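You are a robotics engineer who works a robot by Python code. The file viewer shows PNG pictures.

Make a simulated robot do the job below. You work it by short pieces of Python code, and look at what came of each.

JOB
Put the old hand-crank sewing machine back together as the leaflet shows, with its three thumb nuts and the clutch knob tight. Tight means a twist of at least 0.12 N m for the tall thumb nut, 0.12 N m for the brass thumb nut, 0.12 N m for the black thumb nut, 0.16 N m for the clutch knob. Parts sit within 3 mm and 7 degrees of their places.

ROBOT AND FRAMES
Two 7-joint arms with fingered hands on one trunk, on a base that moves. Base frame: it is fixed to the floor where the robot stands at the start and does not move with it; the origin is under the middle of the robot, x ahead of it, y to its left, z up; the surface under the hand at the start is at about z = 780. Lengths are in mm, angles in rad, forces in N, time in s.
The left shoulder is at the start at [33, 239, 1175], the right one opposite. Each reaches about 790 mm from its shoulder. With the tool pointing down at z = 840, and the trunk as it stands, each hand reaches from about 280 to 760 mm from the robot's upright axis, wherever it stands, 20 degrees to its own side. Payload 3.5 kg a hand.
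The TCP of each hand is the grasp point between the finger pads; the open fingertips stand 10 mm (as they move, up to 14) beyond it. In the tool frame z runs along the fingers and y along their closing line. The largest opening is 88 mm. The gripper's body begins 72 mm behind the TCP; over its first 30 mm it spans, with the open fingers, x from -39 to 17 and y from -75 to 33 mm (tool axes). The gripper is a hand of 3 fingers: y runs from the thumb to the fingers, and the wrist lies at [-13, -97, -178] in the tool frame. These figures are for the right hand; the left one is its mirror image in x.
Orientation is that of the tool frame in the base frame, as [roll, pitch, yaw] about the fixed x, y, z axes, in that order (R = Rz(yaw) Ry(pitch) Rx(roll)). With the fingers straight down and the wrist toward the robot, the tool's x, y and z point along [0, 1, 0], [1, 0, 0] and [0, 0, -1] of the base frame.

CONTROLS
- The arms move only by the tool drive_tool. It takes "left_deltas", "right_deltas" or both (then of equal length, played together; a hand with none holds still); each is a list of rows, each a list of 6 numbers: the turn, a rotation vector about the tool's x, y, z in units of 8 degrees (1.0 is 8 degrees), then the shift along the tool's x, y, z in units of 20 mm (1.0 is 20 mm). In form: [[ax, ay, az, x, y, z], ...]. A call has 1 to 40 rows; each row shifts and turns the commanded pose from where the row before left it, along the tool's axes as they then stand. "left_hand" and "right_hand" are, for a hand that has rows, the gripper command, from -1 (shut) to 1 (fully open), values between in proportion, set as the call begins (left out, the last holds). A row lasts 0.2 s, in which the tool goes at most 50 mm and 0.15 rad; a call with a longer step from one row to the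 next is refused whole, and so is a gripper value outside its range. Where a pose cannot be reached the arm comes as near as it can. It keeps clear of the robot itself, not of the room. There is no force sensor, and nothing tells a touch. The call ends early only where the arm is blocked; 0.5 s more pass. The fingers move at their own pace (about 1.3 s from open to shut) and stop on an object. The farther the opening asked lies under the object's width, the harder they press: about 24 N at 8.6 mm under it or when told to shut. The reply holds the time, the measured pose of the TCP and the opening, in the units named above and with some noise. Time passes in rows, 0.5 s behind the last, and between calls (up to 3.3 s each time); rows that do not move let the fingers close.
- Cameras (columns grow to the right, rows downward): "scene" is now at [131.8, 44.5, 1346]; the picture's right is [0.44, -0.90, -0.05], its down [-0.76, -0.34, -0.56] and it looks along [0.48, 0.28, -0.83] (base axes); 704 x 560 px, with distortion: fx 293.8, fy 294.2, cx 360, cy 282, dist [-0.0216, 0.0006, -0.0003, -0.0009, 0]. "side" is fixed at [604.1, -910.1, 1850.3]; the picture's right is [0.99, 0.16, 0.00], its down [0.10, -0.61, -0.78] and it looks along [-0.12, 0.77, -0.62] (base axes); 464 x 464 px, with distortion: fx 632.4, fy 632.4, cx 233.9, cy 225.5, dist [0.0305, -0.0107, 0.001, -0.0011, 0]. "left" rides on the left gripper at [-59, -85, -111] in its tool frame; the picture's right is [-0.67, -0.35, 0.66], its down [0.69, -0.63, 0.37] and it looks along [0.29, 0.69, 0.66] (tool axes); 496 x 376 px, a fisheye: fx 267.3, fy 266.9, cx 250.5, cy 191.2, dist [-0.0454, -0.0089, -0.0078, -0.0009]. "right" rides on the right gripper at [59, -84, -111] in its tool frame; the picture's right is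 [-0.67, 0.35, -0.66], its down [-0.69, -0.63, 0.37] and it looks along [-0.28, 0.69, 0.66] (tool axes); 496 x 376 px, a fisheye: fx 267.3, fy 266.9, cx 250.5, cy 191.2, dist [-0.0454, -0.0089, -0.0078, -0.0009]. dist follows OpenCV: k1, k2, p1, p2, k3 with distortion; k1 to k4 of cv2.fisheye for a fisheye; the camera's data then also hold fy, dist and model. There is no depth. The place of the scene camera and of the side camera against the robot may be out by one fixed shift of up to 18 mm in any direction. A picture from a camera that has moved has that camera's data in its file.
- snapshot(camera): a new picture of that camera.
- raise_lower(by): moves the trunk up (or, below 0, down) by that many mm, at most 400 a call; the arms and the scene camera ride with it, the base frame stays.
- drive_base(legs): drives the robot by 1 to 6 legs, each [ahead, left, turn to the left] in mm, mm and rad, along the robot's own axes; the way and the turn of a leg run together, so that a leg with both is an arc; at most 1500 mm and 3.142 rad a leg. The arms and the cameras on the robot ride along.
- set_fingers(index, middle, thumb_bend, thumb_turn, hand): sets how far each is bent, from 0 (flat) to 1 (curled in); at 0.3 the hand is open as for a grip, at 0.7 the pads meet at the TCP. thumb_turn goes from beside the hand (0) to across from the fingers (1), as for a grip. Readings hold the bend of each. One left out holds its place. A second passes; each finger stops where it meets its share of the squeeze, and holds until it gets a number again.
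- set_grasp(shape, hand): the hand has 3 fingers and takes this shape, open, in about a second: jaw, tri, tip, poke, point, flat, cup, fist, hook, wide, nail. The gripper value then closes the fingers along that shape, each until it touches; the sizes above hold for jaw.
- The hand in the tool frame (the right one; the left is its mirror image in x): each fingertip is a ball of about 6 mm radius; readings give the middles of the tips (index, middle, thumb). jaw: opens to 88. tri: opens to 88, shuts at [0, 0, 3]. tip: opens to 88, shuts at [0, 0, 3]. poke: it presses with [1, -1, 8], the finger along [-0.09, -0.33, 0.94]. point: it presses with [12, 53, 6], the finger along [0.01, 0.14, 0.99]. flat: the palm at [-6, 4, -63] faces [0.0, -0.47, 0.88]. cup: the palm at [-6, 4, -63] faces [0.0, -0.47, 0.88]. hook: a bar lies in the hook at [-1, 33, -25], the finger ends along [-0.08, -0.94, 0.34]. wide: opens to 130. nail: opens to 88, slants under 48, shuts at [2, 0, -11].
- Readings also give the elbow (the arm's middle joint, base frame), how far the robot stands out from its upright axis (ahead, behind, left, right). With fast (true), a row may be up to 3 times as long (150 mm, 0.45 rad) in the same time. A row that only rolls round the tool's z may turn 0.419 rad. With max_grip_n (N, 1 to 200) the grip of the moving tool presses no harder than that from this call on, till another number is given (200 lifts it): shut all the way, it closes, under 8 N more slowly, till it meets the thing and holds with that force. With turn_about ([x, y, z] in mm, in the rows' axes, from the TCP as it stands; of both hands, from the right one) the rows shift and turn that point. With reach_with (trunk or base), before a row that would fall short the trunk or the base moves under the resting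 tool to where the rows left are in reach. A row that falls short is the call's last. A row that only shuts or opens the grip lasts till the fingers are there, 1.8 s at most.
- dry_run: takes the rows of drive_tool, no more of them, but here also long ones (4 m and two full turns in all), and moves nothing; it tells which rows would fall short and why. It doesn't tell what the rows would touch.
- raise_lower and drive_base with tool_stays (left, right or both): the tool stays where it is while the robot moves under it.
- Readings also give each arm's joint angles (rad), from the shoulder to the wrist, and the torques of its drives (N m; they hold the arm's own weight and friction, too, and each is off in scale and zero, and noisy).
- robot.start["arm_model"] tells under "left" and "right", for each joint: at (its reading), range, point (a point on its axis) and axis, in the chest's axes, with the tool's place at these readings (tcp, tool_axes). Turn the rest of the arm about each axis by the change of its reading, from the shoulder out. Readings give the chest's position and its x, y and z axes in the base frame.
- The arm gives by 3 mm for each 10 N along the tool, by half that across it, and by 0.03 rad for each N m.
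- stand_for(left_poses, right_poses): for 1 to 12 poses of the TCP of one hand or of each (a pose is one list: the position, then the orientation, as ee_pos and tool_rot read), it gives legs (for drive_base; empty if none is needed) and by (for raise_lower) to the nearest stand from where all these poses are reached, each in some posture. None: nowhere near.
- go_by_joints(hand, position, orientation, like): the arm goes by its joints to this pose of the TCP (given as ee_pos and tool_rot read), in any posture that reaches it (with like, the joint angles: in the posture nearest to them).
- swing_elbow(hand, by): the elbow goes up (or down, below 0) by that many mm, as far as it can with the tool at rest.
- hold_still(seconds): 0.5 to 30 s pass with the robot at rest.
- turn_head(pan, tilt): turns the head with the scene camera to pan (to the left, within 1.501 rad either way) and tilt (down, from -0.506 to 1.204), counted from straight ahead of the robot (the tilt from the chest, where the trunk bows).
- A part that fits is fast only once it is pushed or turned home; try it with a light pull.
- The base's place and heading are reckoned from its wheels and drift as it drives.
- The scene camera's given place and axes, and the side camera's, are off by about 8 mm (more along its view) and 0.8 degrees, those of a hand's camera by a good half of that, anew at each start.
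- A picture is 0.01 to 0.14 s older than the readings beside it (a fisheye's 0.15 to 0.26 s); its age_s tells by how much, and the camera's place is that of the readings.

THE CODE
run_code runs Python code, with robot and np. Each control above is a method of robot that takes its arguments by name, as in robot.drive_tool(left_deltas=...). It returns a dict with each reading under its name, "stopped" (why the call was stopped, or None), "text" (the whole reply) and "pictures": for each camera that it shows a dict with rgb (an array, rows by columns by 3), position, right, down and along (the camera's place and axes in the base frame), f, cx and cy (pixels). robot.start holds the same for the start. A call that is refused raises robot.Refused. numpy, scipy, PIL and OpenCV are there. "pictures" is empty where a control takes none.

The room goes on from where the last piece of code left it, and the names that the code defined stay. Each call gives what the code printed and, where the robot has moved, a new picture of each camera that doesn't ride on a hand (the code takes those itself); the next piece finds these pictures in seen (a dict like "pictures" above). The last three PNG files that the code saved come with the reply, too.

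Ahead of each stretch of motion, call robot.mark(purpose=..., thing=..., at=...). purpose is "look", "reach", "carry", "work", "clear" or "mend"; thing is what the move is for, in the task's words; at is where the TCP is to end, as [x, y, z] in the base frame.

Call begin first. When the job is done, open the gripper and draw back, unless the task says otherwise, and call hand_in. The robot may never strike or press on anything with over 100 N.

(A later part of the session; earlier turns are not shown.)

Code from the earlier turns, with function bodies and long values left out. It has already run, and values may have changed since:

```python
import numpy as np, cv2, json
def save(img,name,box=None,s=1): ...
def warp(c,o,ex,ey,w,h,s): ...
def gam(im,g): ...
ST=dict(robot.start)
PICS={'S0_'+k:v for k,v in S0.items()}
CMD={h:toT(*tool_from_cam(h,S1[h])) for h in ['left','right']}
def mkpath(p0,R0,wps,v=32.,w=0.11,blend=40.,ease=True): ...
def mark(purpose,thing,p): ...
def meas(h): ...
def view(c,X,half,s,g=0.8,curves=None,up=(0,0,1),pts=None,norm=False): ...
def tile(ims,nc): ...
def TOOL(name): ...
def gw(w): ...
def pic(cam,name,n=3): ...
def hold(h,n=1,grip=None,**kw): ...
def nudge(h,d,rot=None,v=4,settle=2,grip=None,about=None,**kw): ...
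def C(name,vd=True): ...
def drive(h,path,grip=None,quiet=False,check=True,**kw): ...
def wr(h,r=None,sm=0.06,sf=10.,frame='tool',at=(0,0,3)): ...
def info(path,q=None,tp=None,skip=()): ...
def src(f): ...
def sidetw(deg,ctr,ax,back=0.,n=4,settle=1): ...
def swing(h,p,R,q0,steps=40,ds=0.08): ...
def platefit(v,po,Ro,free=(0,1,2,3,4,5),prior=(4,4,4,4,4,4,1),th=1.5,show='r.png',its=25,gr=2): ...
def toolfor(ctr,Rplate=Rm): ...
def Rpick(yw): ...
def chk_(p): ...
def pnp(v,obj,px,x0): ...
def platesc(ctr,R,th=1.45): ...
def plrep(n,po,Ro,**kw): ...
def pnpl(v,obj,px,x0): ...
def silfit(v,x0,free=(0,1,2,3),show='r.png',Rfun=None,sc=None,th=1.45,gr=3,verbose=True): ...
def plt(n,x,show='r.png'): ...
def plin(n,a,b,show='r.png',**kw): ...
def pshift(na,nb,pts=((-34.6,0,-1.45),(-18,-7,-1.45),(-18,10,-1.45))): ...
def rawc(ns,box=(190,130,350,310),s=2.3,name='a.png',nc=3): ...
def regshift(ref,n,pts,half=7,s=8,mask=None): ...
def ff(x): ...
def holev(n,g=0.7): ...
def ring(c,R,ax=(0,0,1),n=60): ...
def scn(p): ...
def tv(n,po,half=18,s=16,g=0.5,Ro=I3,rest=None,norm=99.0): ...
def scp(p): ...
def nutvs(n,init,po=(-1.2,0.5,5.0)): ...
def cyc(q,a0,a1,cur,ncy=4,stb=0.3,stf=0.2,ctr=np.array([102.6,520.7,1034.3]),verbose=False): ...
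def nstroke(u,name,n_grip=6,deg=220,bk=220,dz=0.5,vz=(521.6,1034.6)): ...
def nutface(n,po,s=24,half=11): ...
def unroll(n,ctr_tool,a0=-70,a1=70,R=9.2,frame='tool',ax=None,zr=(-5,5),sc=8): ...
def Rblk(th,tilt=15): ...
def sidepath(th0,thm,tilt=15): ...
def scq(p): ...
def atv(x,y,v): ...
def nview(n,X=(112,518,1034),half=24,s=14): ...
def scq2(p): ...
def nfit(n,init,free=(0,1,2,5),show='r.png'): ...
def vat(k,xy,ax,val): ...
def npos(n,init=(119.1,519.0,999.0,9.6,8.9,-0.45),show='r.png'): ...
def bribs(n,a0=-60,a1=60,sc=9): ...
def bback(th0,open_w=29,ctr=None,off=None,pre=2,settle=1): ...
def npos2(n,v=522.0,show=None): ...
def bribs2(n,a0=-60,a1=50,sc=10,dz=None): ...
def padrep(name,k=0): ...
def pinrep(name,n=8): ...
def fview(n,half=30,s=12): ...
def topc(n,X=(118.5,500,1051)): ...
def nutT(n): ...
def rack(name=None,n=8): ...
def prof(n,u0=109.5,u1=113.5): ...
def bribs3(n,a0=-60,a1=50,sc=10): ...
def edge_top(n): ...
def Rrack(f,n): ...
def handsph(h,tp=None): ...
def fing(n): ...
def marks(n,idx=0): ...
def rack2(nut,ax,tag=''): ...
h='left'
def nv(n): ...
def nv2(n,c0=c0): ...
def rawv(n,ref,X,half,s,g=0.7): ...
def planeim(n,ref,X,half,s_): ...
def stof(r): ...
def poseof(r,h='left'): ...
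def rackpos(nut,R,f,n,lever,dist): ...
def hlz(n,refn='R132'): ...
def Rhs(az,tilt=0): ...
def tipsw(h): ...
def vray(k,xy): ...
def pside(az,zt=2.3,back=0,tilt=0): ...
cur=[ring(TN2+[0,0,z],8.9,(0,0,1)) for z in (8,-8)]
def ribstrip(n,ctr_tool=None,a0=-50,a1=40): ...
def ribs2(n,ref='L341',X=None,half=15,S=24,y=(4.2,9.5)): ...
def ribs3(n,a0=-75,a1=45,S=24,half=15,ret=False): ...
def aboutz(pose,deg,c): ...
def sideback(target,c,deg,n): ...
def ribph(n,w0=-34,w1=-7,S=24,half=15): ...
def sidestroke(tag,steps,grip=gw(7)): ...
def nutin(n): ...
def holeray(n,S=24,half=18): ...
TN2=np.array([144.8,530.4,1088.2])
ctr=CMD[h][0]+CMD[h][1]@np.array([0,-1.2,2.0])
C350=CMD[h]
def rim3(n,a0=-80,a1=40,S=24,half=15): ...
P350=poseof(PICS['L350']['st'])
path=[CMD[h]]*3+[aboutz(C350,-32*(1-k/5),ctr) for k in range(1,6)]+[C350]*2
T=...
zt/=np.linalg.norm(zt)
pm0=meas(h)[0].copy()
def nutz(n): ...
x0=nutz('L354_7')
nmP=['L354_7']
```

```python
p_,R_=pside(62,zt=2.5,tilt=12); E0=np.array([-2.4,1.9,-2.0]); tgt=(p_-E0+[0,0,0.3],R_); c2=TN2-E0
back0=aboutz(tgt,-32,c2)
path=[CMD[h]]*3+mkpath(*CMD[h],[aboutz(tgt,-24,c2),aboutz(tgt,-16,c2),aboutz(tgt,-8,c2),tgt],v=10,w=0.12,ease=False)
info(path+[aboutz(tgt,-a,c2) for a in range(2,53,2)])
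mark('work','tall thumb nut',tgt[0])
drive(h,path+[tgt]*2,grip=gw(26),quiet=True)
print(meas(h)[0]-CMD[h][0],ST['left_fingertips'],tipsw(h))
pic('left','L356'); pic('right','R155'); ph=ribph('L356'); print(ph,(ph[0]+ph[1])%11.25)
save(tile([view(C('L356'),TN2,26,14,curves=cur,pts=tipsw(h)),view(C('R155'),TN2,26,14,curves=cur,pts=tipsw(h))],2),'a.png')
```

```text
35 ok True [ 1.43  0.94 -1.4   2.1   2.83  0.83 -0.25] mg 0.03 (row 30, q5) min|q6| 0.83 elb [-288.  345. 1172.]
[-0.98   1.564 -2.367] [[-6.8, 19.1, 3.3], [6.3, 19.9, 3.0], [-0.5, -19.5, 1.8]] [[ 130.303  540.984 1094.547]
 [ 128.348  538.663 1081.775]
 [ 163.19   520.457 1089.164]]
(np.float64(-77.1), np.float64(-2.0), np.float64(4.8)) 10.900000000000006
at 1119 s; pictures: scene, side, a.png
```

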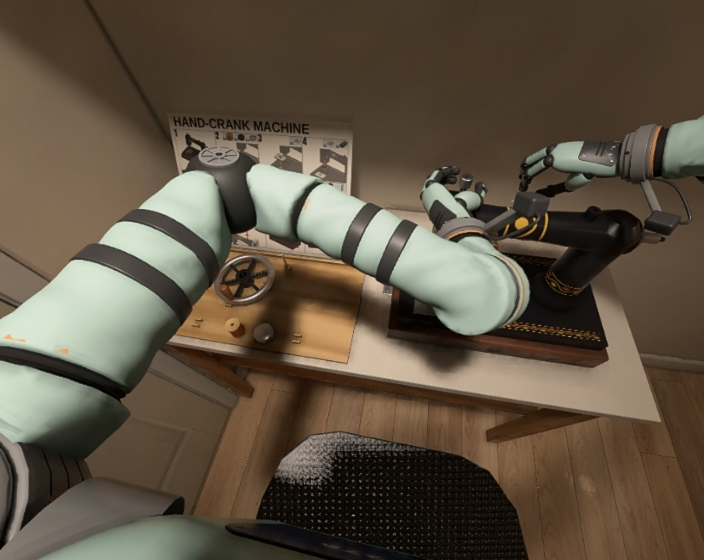

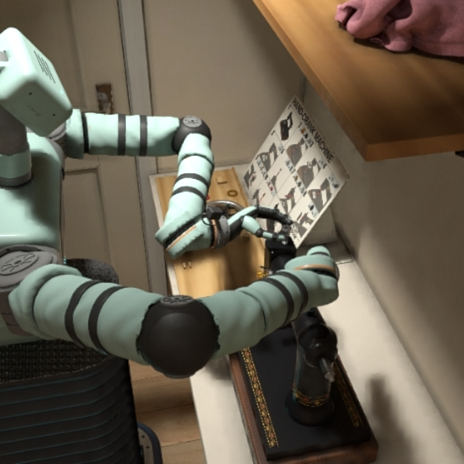

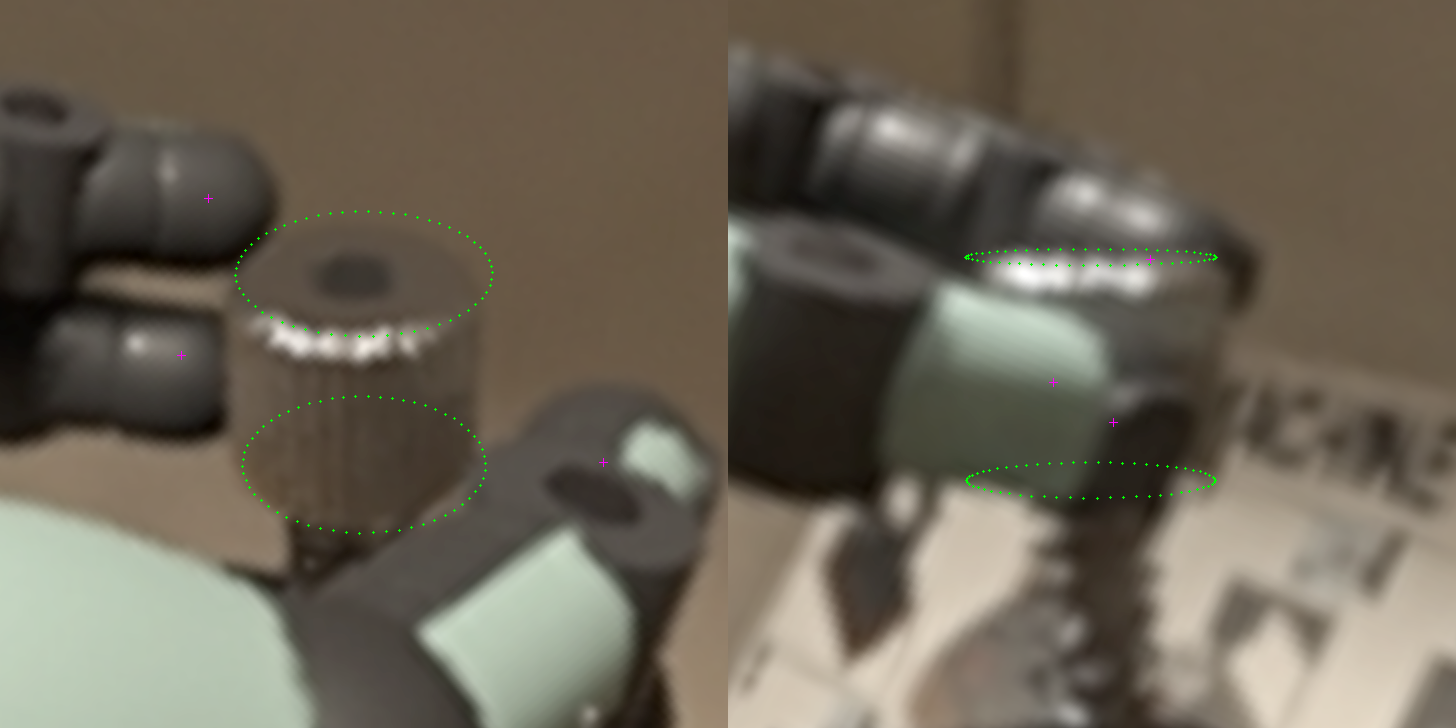

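```python
hold(h,5,grip=gw(9),quiet=True); print(ST['left_width'],ST['left_fingertips'],tipsw(h))
T=np.array(ST['left_fingertips'])
def Fh():
    T=np.array(ST['left_fingertips']); at=(0,(T[2,1]+T[:2,1].mean())/2,2); F=wr(h,sm=0.15,sf=60,frame='table',at=at)[0]; R_=meas(h)[1]; y=R_[:,1].copy(); y[2]=0; y/=np.linalg.norm(y); z=np.cross([0,0,-1.],y)
    return np.array([F[2],F@y,F@z]).round(1),y,z
if abs(T[0,1]-T[1,1])<2.5 and T[1,0]-T[0,0]<17:
    hold(h,2,grip=-1,quiet=True); F,y_,z_=Fh(); print(F,ST['left_fingertips'])
    for k in range(6):
        nudge(h,y_*3.5-z_*np.clip(-F[2]*0.25,-1,1)*1+np.array([0,0,np.clip(F[0]*0.2,-0.7,0.7)]),v=7,settle=0,quiet=True); F,y_,z_=Fh(); T=np.array(ST['left_fingertips'])
        print(k,'F up,y,z',F,ST['left_width'],T.tolist(),(meas(h)[0]-CMD[h][0]).round(1))
        if F[1]<-23 or abs(T[0,1]-T[1,1])>3.5 or T[1,0]-T[0,0]>18 or abs(T[2,0])>3.5 or T[2,1]<-24: break
pic('left','L357'); pic('right','R156'); ph=ribph('L357',-45,-20); print(ph,(ph[0]+ph[1])%11.25)
save(tile([view(C('L357'),TN2,26,14,curves=cur,pts=tipsw(h)),view(C('R156'),TN2,26,14,curves=cur,pts=tipsw(h))],2),'a.png')
```

```text
13.7 [[-6.7, 12.3, 2.8], [7.5, 12.2, 3.5], [0.1, -13.6, 2.2]] [[ 135.422  538.771 1093.721]
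 [ 134.605  536.638 1079.688]
 [ 157.473  524.892 1087.511]]
[-2.9  3.5  2.3] [[-9.0, 10.8, 2.7], [4.2, 11.4, 2.9], [-0.6, -12.0, 1.5]]
0 F up,y,z [-0.1 -1.2  0.3] 9.4 [[-7.8, 10.0, 3.2], [4.2, 11.4, 2.9], [-1.7, -13.9, 1.3]] [ 1.   1.8 -3.2]
1 F up,y,z [-1.  -7.4  1.5] 8.7 [[-8.0, 8.9, 3.6], [4.1, 9.6, 3.2], [-1.0, -14.0, 2.5]] [ 3.2 -0.6 -3.9]
2 F up,y,z [  0.5 -12.7   0.3] 8.2 [[-8.2, 6.8, 2.5], [5.0, 6.6, 2.1], [-0.8, -15.3, 3.5]] [ 2.9 -0.1 -3.3]
3 F up,y,z [  0.4 -17.   -0. ] 8.8 [[-6.3, 5.3, 1.9], [9.0, 6.2, 0.6], [-1.5, -17.7, 3.4]] [ 5.9 -0.6 -2. ]
4 F up,y,z [ -1.  -21.2   1.3] 8.0 [[-5.8, 3.9, 0.8], [7.9, 3.3, 0.0], [0.3, -19.4, 3.0]] [ 6.6 -2.4 -1.6]
5 F up,y,z [ -1.  -24.    0.1] 8.0 [[-5.9, 2.9, 0.7], [8.6, 1.8, -0.3], [-0.5, -21.2, 3.0]] [ 7.8 -3.5 -1.5]
(np.float64(-80.8), np.float64(3.6), np.float64(2.6)) 1.5499999999999972
at 1126 s; pictures: scene, side, a.png
```

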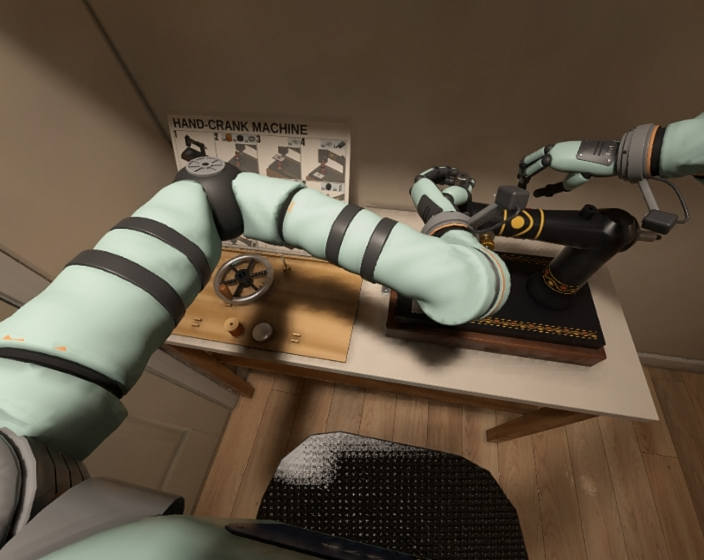

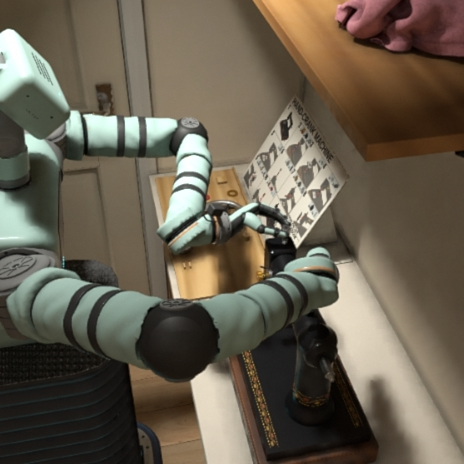

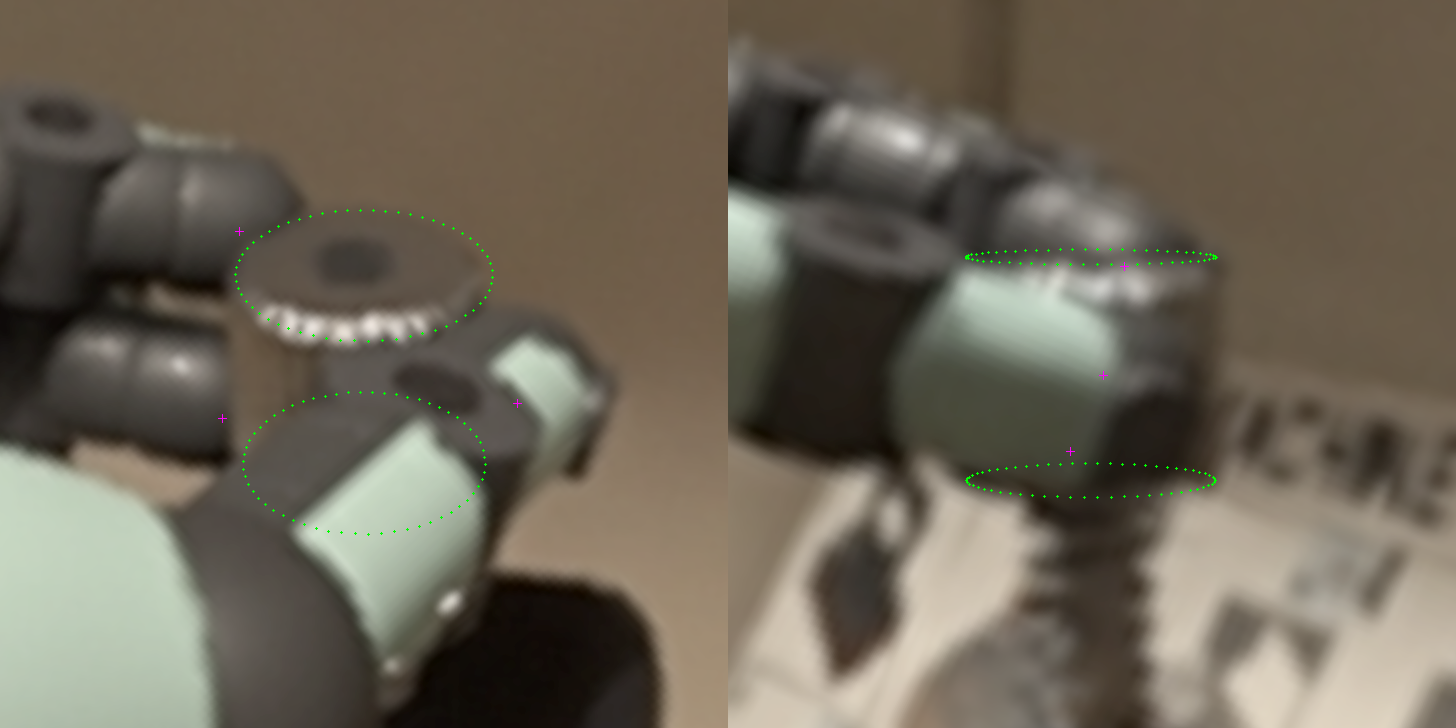

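```python
c2=TN2-np.array([-1.4,1.8,-2.3])
def nutzy(n):
    o,d,Rt_=holeray(n); T=np.array(PICS[n]['st']['left_fingertips']); ym=T[2,1]+11.2; P=o+d*(ym-o[1])/d[1]; return (P-8*Rt_[2]).round(1)
nmL=['L357']; print(nutzy('L357')); Fz0=F[2]
def twstep(dg,Fy,zt,tag):
    global F,y_,z_
    nz=nutzy(nmL[-1])[2]
    p_,R_=aboutz(CMD[h],-dg,c2); p_=p_+y_*np.clip((F[1]-Fy)*0.3,-1.5,1.5)+z_*np.clip((nz-zt)*0.6,-1.5,1.0)+np.array([0,0,np.clip(F[0]*0.15,-0.5,0.5)])
    drive(h,[(p_,R_)],quiet=True); F,y_,z_=Fh(); pic('left',tag); nmL.append(tag); ph=ribph(tag,-45,-20); T=np.array(ST['left_fingertips'])
    print(tag,'F',F,T.tolist(),'nut',nutzy(tag),'rib %.1f amp %.1f abs %.1f'%(ph[1],ph[2],(ph[0]+ph[1])%11.25),'az %.1f'%ph[0])
    return abs(T[0,1]-T[1,1])>4 or T[1,0]-T[0,0]>18.5 or abs(T[2,0])>4 or T[2,1]<-28
for k in range(6):
    if twstep(4,-25,1.5,'L358_%d'%k): print('odd'); break
save(np.vstack([rim3(n) for n in nmL]),'a.png',s=1.3)
save(tile([rawv(n,'L357',TN2+[0,0,3],17,11) for n in nmL],4),'b.png')
```

```text
[ -0.1 -10.   -0.1]
L358_0 F [ -0.3 -23.9   1. ] [[-6.5, 0.8, 0.1], [8.6, 0.7, -1.8], [-0.2, -22.4, 2.9]] nut [  1.  -11.2   1.5] rib -4.0 amp 2.5 abs 0.4 az -85.6
L358_1 F [ -1.  -24.3   0.7] [[-5.4, 1.0, -0.2], [8.2, 0.1, -1.0], [0.3, -22.7, 4.2]] nut [  0.5 -11.5   1.4] rib -1.7 amp 3.7 abs 10.6 az -88.9
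L358_2 F [ -1.2 -23.5   4.7] [[-5.4, 1.0, -0.2], [8.2, 0.9, -1.5], [0.3, -22.7, 4.2]] nut [  1.1 -11.5   1.5] rib 1.7 amp 3.3 abs 9.5 az -93.4
L358_3 F [  0.1 -24.4   3.1] [[-5.4, 1.0, -0.2], [8.3, -0.4, -2.1], [-1.2, -23.5, 4.3]] nut [  0.4 -12.3   0.5] rib 5.5 amp 2.3 abs 10.2 az -96.6
L358_4 F [  1.1 -23.1   2.7] [[-5.4, 1.0, -0.2], [8.3, -0.4, -2.1], [-1.2, -23.5, 4.3]] nut [  0.2 -12.3   0.1] rib -0.7 amp 3.4 abs 11.1 az -100.7
L358_5 F [ -0.4 -24.2   3.9] [[-4.9, 0.4, -1.3], [8.3, -0.4, -2.1], [-0.7, -23.8, 3.9]] nut [  0.4 -12.6   0.1] rib 1.7 amp 2.5 abs 9.0 az -105.2
at 1130 s; pictures: scene, side, a.png, b.png
```

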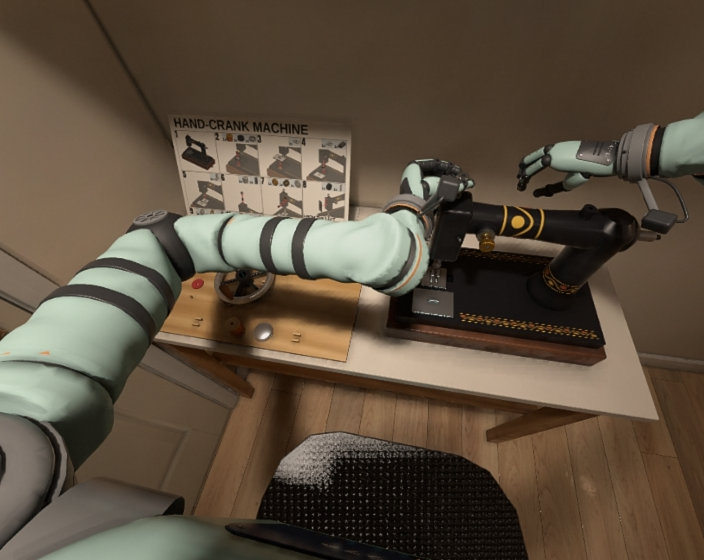

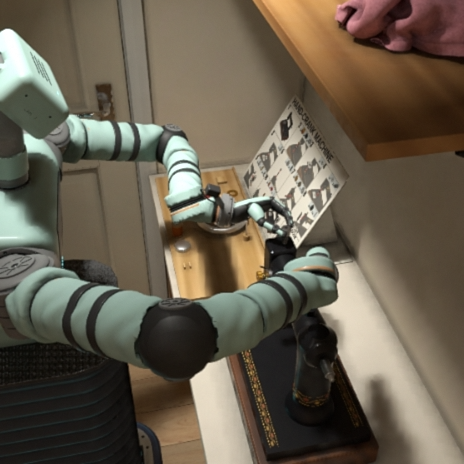

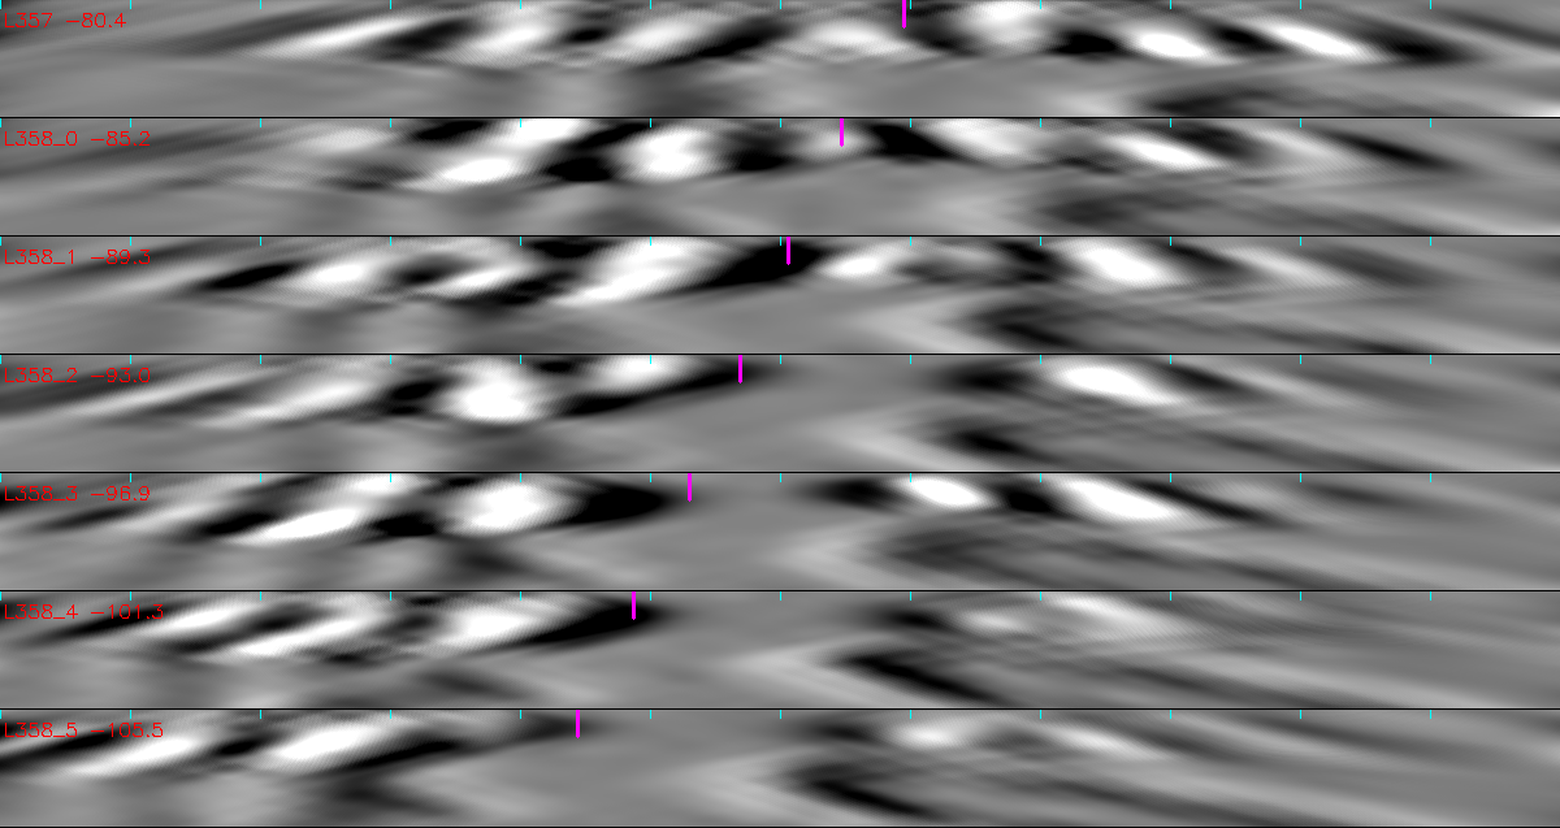

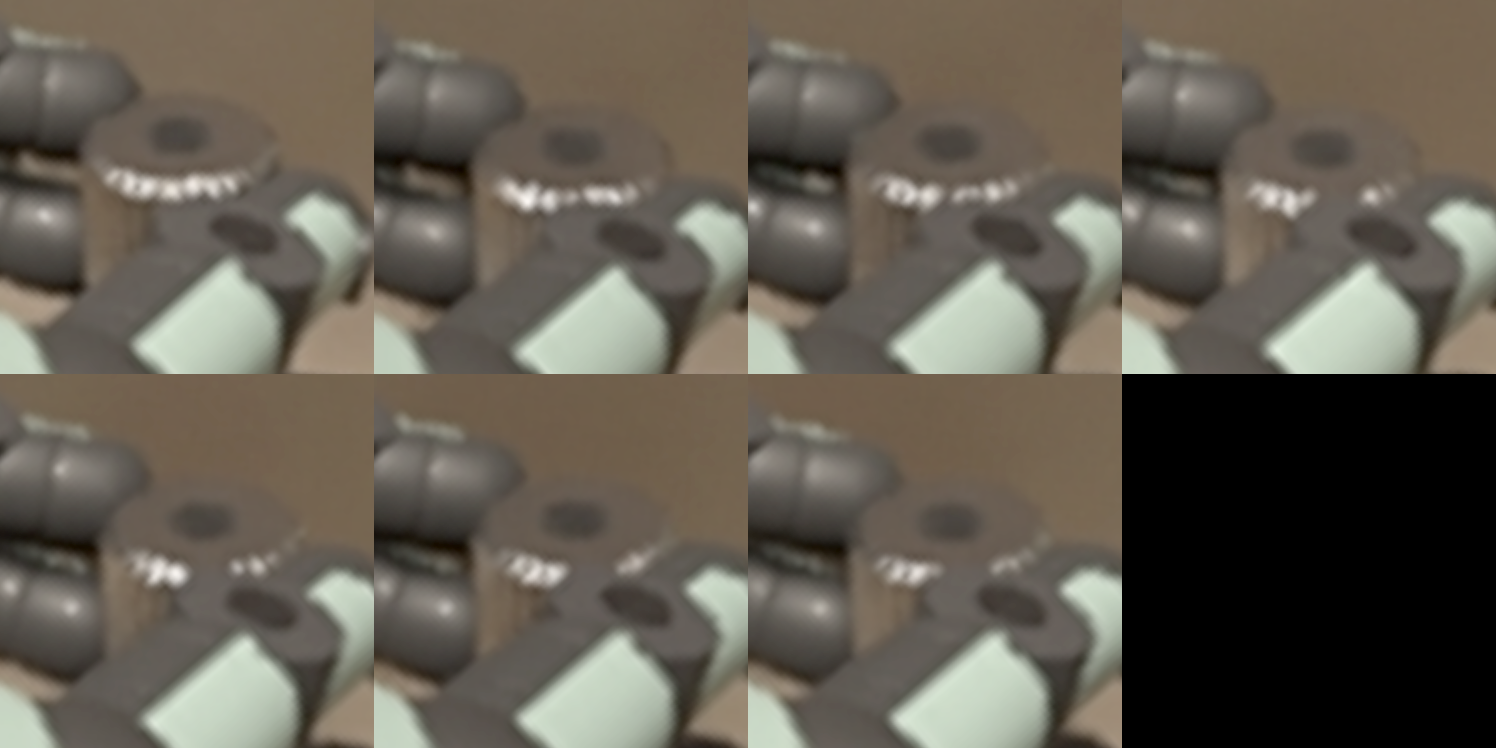

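```python
def toolview(n,X,half,s,g=0.7,pts=None):
    pt,Rt_=TOOL(n); return view(C(n),pt+Rt_@np.array(X,float),half,s,g=g,up=-Rt_[:,0],pts=None if pts is None else pt+np.array(pts,float)@Rt_.T)
def toolplane(n,x,y0=-50,y1=30,z0=-45,z1=20,s=10,g=0.7):
    pt,Rt_=TOOL(n); im=warp(C(n),pt+Rt_@np.array([x,y1,z0]),Rt_[:,2],-Rt_[:,1],z1-z0,y1-y0,s); im=np.ascontiguousarray(gam(im,g))
    for yy in range(y0,y1+1,10):
        for zz in range(z0+5,z1+1,10): cv2.circle(im,(int((zz-z0)*s),int((y1-yy)*s)),2,(0,255,255),-1)
    for T in PICS[n]['st']['left_fingertips']: cv2.drawMarker(im,(int((T[2]-z0)*s),int((y1-T[1])*s)),(255,0,255),0,11,1)
    cv2.putText(im,'%s x=%g'%(n,x),(4,20),0,.6,(255,0,0),1); return im
save(tile([toolplane(n,-8,s=9) for n in ('L356','L353','L358_5')],3),'a.png')
print(PICS['L356']['st']['left_fingertips'],PICS['L353']['st']['left_fingertips'],PICS['L358_5']['st']['left_fingertips'])
for n in ('L356','L353','L354_7','L358_5'): print(n,PICS[n]['st']['left_bend'])
```

```text
[[-6.8, 19.1, 3.3], [6.3, 19.9, 3.0], [-0.5, -19.5, 1.8]] [[-8.5, 10.8, 2.0], [7.1, 11.2, 2.9], [0.1, -13.1, 2.9]] [[-4.9, 0.4, -1.3], [8.3, -0.4, -2.1], [-0.7, -23.8, 3.9]]
L356 [0.58, 0.58, 0.57, 1.0]
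L353 [0.66, 0.66, 0.65, 1.0]
L354_7 [0.68, 0.66, 0.65, 1.0]
L358_5 [0.73, 0.74, 0.58, 1.0]
at 1130 s; pictures: a.png
```

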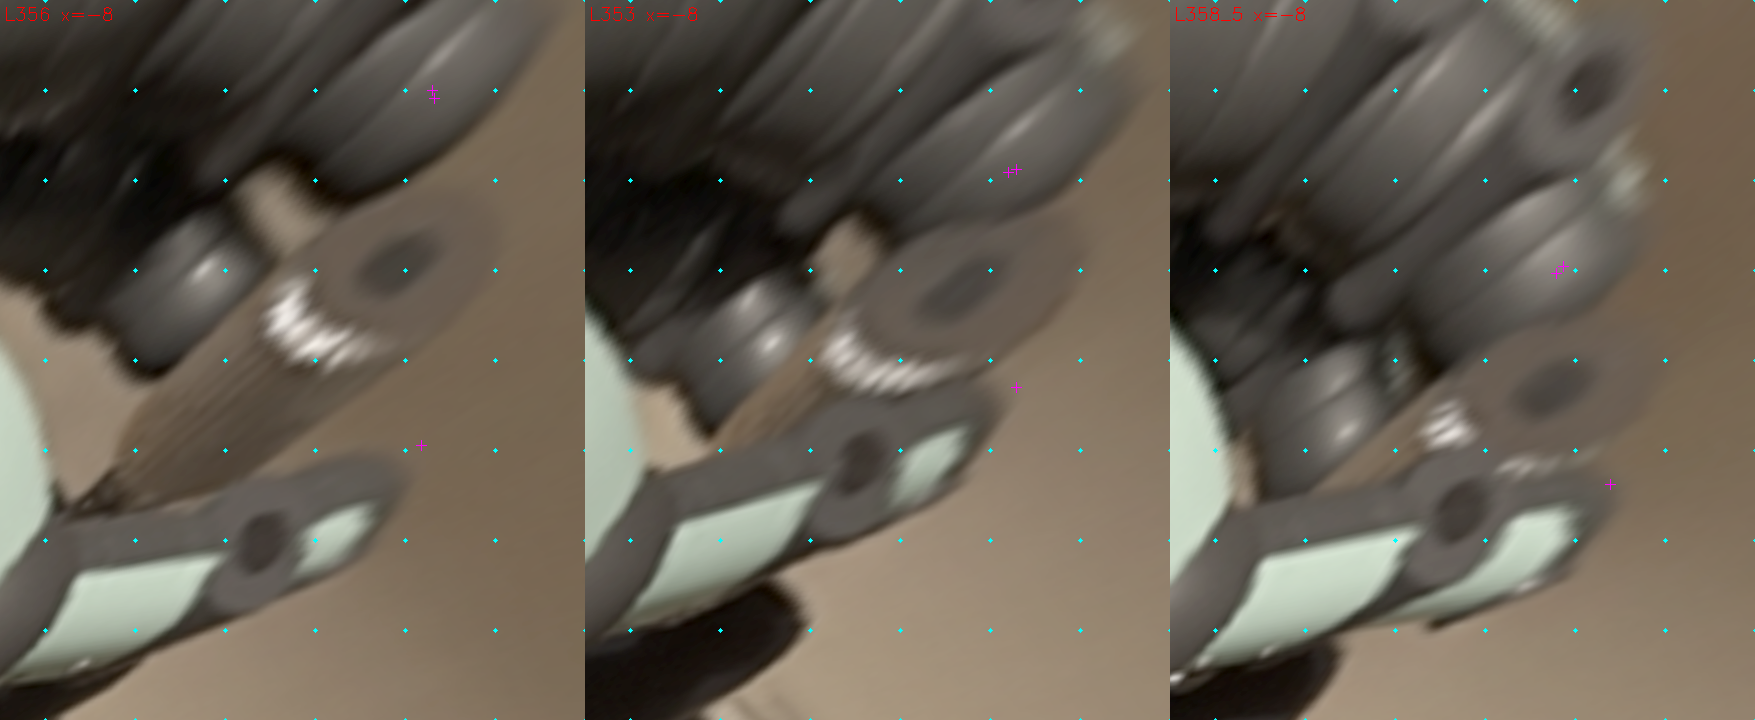

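```python
def twstep(dg,Fy,pull,tag):
    global F,y_,z_
    p_,R_=aboutz(CMD[h],-dg,c2); p_=p_+y_*np.clip((F[1]-Fy)*0.3,-1.5,1.5)-z_*pull+np.array([0,0,np.clip(F[0]*0.15,-0.5,0.5)])
    drive(h,[(p_,R_)],quiet=True); F,y_,z_=Fh(); pic('left',tag); nmL.append(tag); ph=ribph(tag,-45,-20); T=np.array(ST['left_fingertips']); nz=nutzy(tag)
    print(tag,'pull %.1f'%pull,'F',F,T.tolist(),'nut',nz,'rib %.1f amp %.1f abs %.1f'%(ph[1],ph[2],(ph[0]+ph[1])%11.25),'az %.1f'%ph[0])
    return abs(T[0,1]-T[1,1])>4 or T[1,0]-T[0,0]>18.5 or abs(T[2,0])>4 or T[2,1]<-29,nz[2]-T[2,2]
nmL=['L358_5']; rel=-3.8
for k in range(6):
    odd,rel=twstep(2.5,-25,float(np.clip(1.6-0.9*(rel+3.8),-0.5,1.8)),'L359_%d'%k)
    if odd or rel>-1.2: print('stop'); break
save(np.vstack([rim3(n,-110,10) for n in nmL]),'a.png',s=1.3)
save(tile([rawv(n,'L357',TN2+[0,0,3],17,11) for n in nmL],4),'b.png')
```

```text
L359_0 pull 1.6 F [ -1.  -24.1   7.3] [[-4.9, 0.4, -1.3], [8.3, -0.4, -2.1], [-0.7, -23.8, 3.9]] nut [ -0.  -12.6   0.4] rib -4.8 amp 1.7 abs 11.0 az -108.0
L359_1 pull 1.3 F [  1.  -23.4   8.9] [[-4.9, 0.4, -1.3], [8.3, -0.4, -2.1], [-3.0, -23.6, 3.5]] nut [  0.1 -12.4   1.8] rib -2.3 amp 4.3 abs 10.7 az -110.8
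L359_2 pull -0.3 F [ -0.5 -24.7   4.7] [[-4.9, 0.4, -1.3], [8.3, -0.4, -2.1], [-1.9, -24.5, 3.8]] nut [ -0.5 -13.3   0.9] rib -0.2 amp 2.6 abs 9.8 az -113.8
L359_3 pull 0.8 F [ -2.5 -25.3   5.1] [[-4.9, 0.4, -1.3], [8.3, -0.4, -2.1], [-1.9, -24.5, 3.8]] nut [ -0.4 -13.3   1.8] rib -5.4 amp 2.7 abs 2.3 az -116.0
L359_4 pull -0.0 F [ -1.3 -24.5   4.8] [[-4.9, 0.4, -1.3], [8.2, -1.0, -2.1], [-1.9, -24.5, 3.8]] nut [ -0.2 -13.3   2.1] rib -5.5 amp 3.5 abs 10.3 az -119.2
L359_5 pull -0.3 F [ -2.6 -25.8   3.5] [[-5.0, -0.6, -0.8], [8.2, -1.0, -2.1], [-1.9, -24.5, 3.8]] nut [  0.1 -13.3   2.6] rib 4.6 amp 2.7 abs 6.8 az -121.5
stop
at 1133 s; pictures: scene, side, a.png, b.png
```

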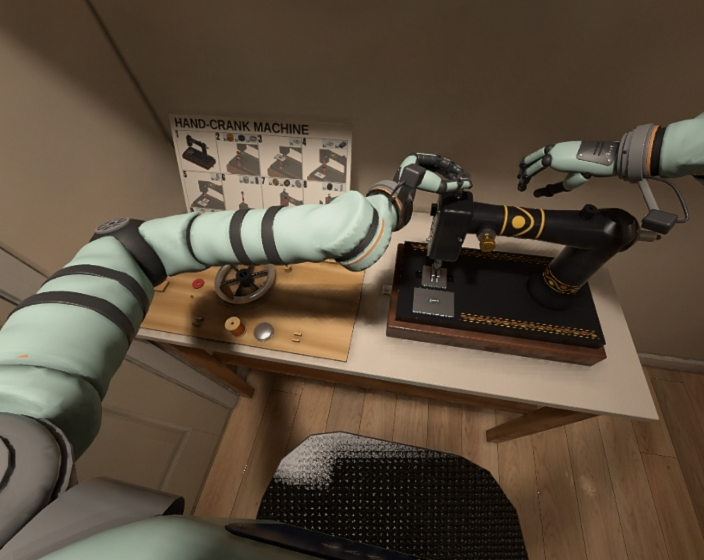

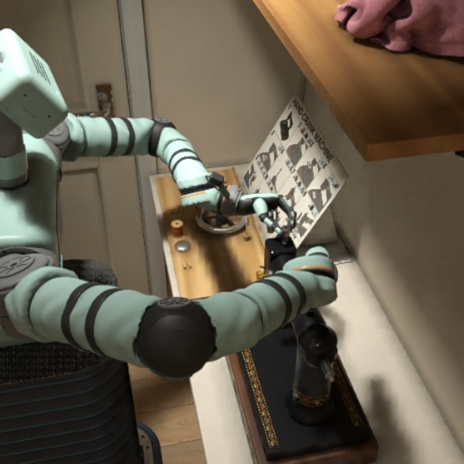

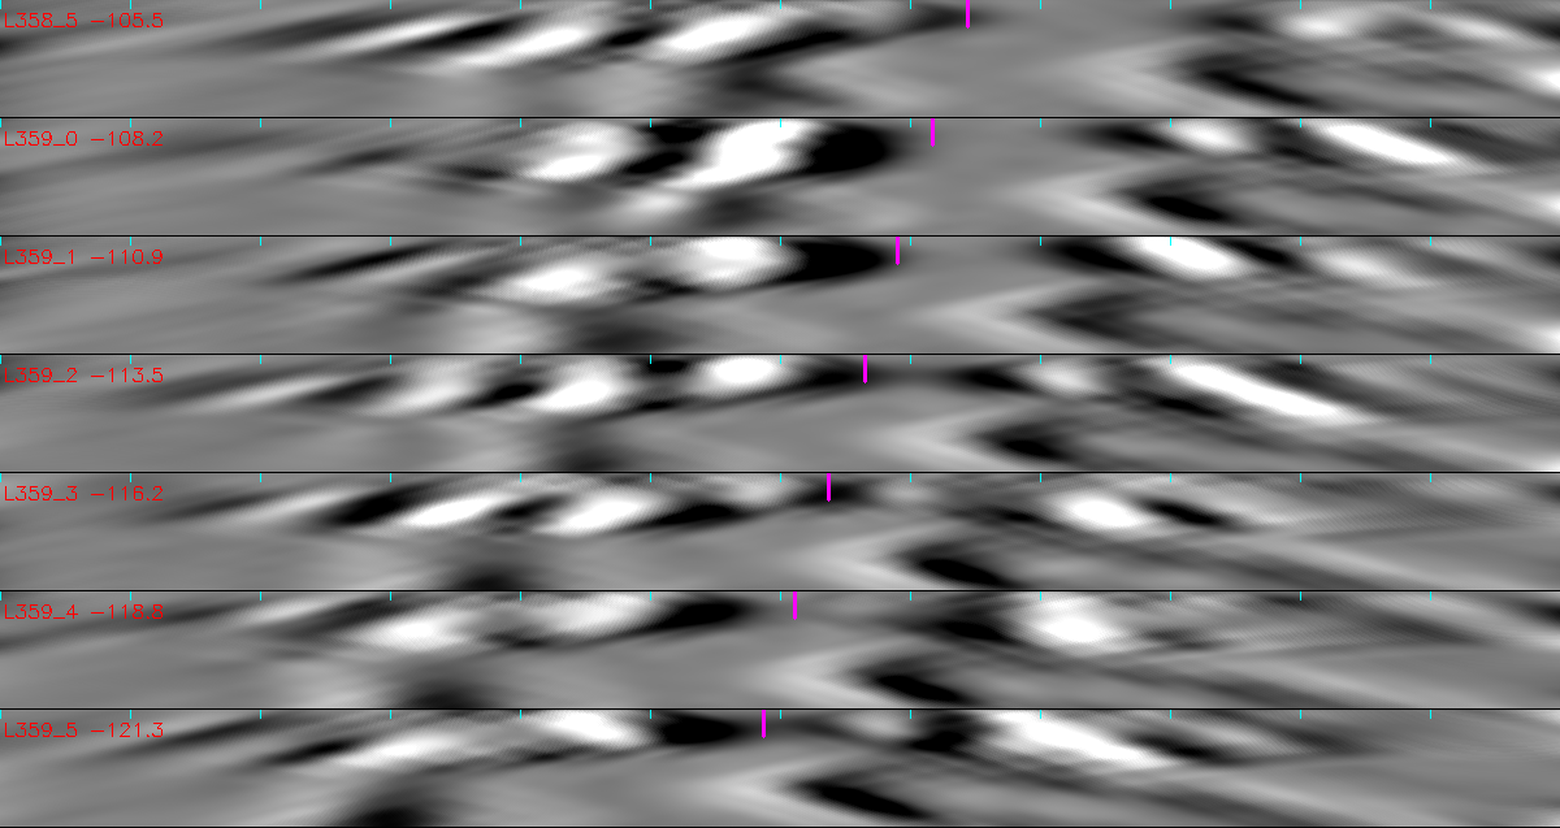

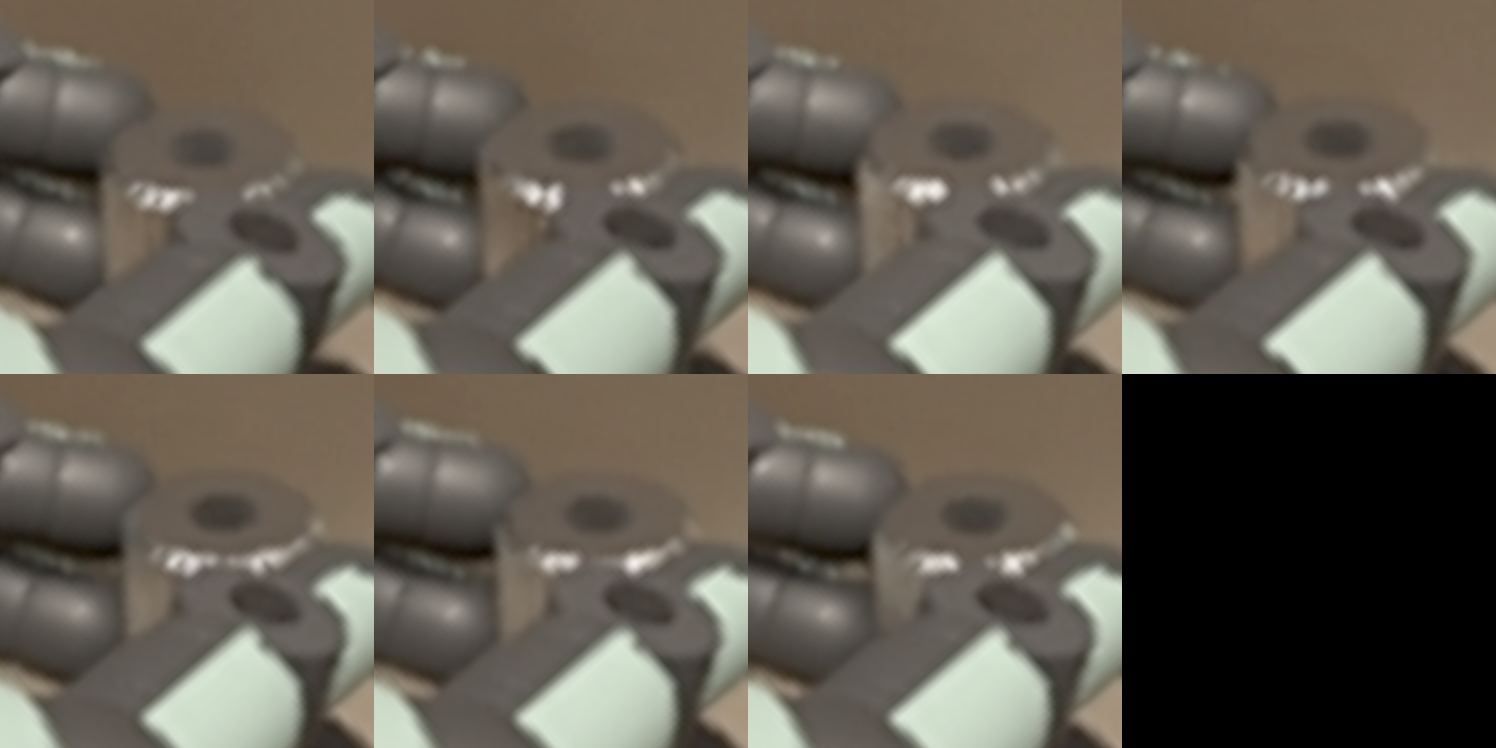

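```python
ks=[k for k in PICS if k[0]=='L' and 800<PICS[k]['st']['clock']<1003]
print([(k,round(PICS[k]['st']['clock'])) for k in ks])
BK=np.array([112,522,1034.])
sel=[k for k in ks if PICS[k]['st']['clock']>935][::3][:12]
ims=[]
for k in sel:
    im=view(C(k),BK,32,7,g=0.5); cv2.putText(im,k,(4,20),0,.6,(255,0,0),1); ims.append(im)
save(tile(ims,4),'a.png')
```

```text
[('L248', 803), ('L249', 810), ('L250', 811), ('L251', 815), ('L252', 822), ('L253', 823), ('L254', 825), ('L255', 827), ('L256', 830), ('L257', 835), ('L258', 841), ('L259', 845), ('L260', 854), ('L261', 863), ('L262', 873), ('L263', 883), ('L264', 888), ('L265', 889), ('L266', 893), ('L267', 898), ('L268', 901), ('L269', 902), ('L270', 903), ('L271', 905), ('L272', 913), ('L273', 914), ('L274', 915), ('L275', 917), ('L276', 917), ('L277', 918), ('L278', 920), ('L279', 921), ('L280', 923), ('L281', 926), ('L282', 928), ('L283', 929), ('L284', 929), ('L285', 932), ('L286', 935), ('L287', 935), ('L288', 936), ('L289', 937), ('L290', 937), ('L291', 938), ('L292', 938), ('L293', 939), ('L294', 942), ('L295', 944), ('L295_1', 944), ('L295_2', 945), ('L295_3', 946), ('L296_0', 946), ('L296_1', 947), ('L296_2', 947), ('L296_3', 948), ('L297', 950), ('L298', 951), ('L298_0', 952), ('L298_1', 953), ('L298_2', 953), ('L298_3', 954), ('L299_0', 954), ('L299_1', 955), ('L299_2', 956), ('L300', 958), ('L301', 960), ('L302', 962), ('L303', 965), ('L304', 968), ('L304_0', 968), ('L304_1', 969), ('L304_2', 969), ('L304_3', 970), ('L304_4', 971), ('L305_0', 971), ('L305_1', 972), ('L305_2', 972), ('L306', 977), ('L307', 977), ('L308', 978), ('L309', 980), ('L310', 981), ('L310_0', 982), ('L310_1', 982), ('L310_2', 983), ('L310_3', 984), ('L311_0', 985), ('L311_1', 986), ('L311_2', 986), ('L312_0', 987), ('L312_1', 988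), ('L312_2', 989), ('L312_3', 990), ('L313', 991), ('L314', 992), ('L315_0', 992), ('L315_1', 993), ('L316_0', 994), ('L316_1', 995), ('L316_2', 996), ('L317_0', 996), ('L317_1', 997), ('L318', 997), ('L319', 999)]
at 1133 s; pictures: a.png
```

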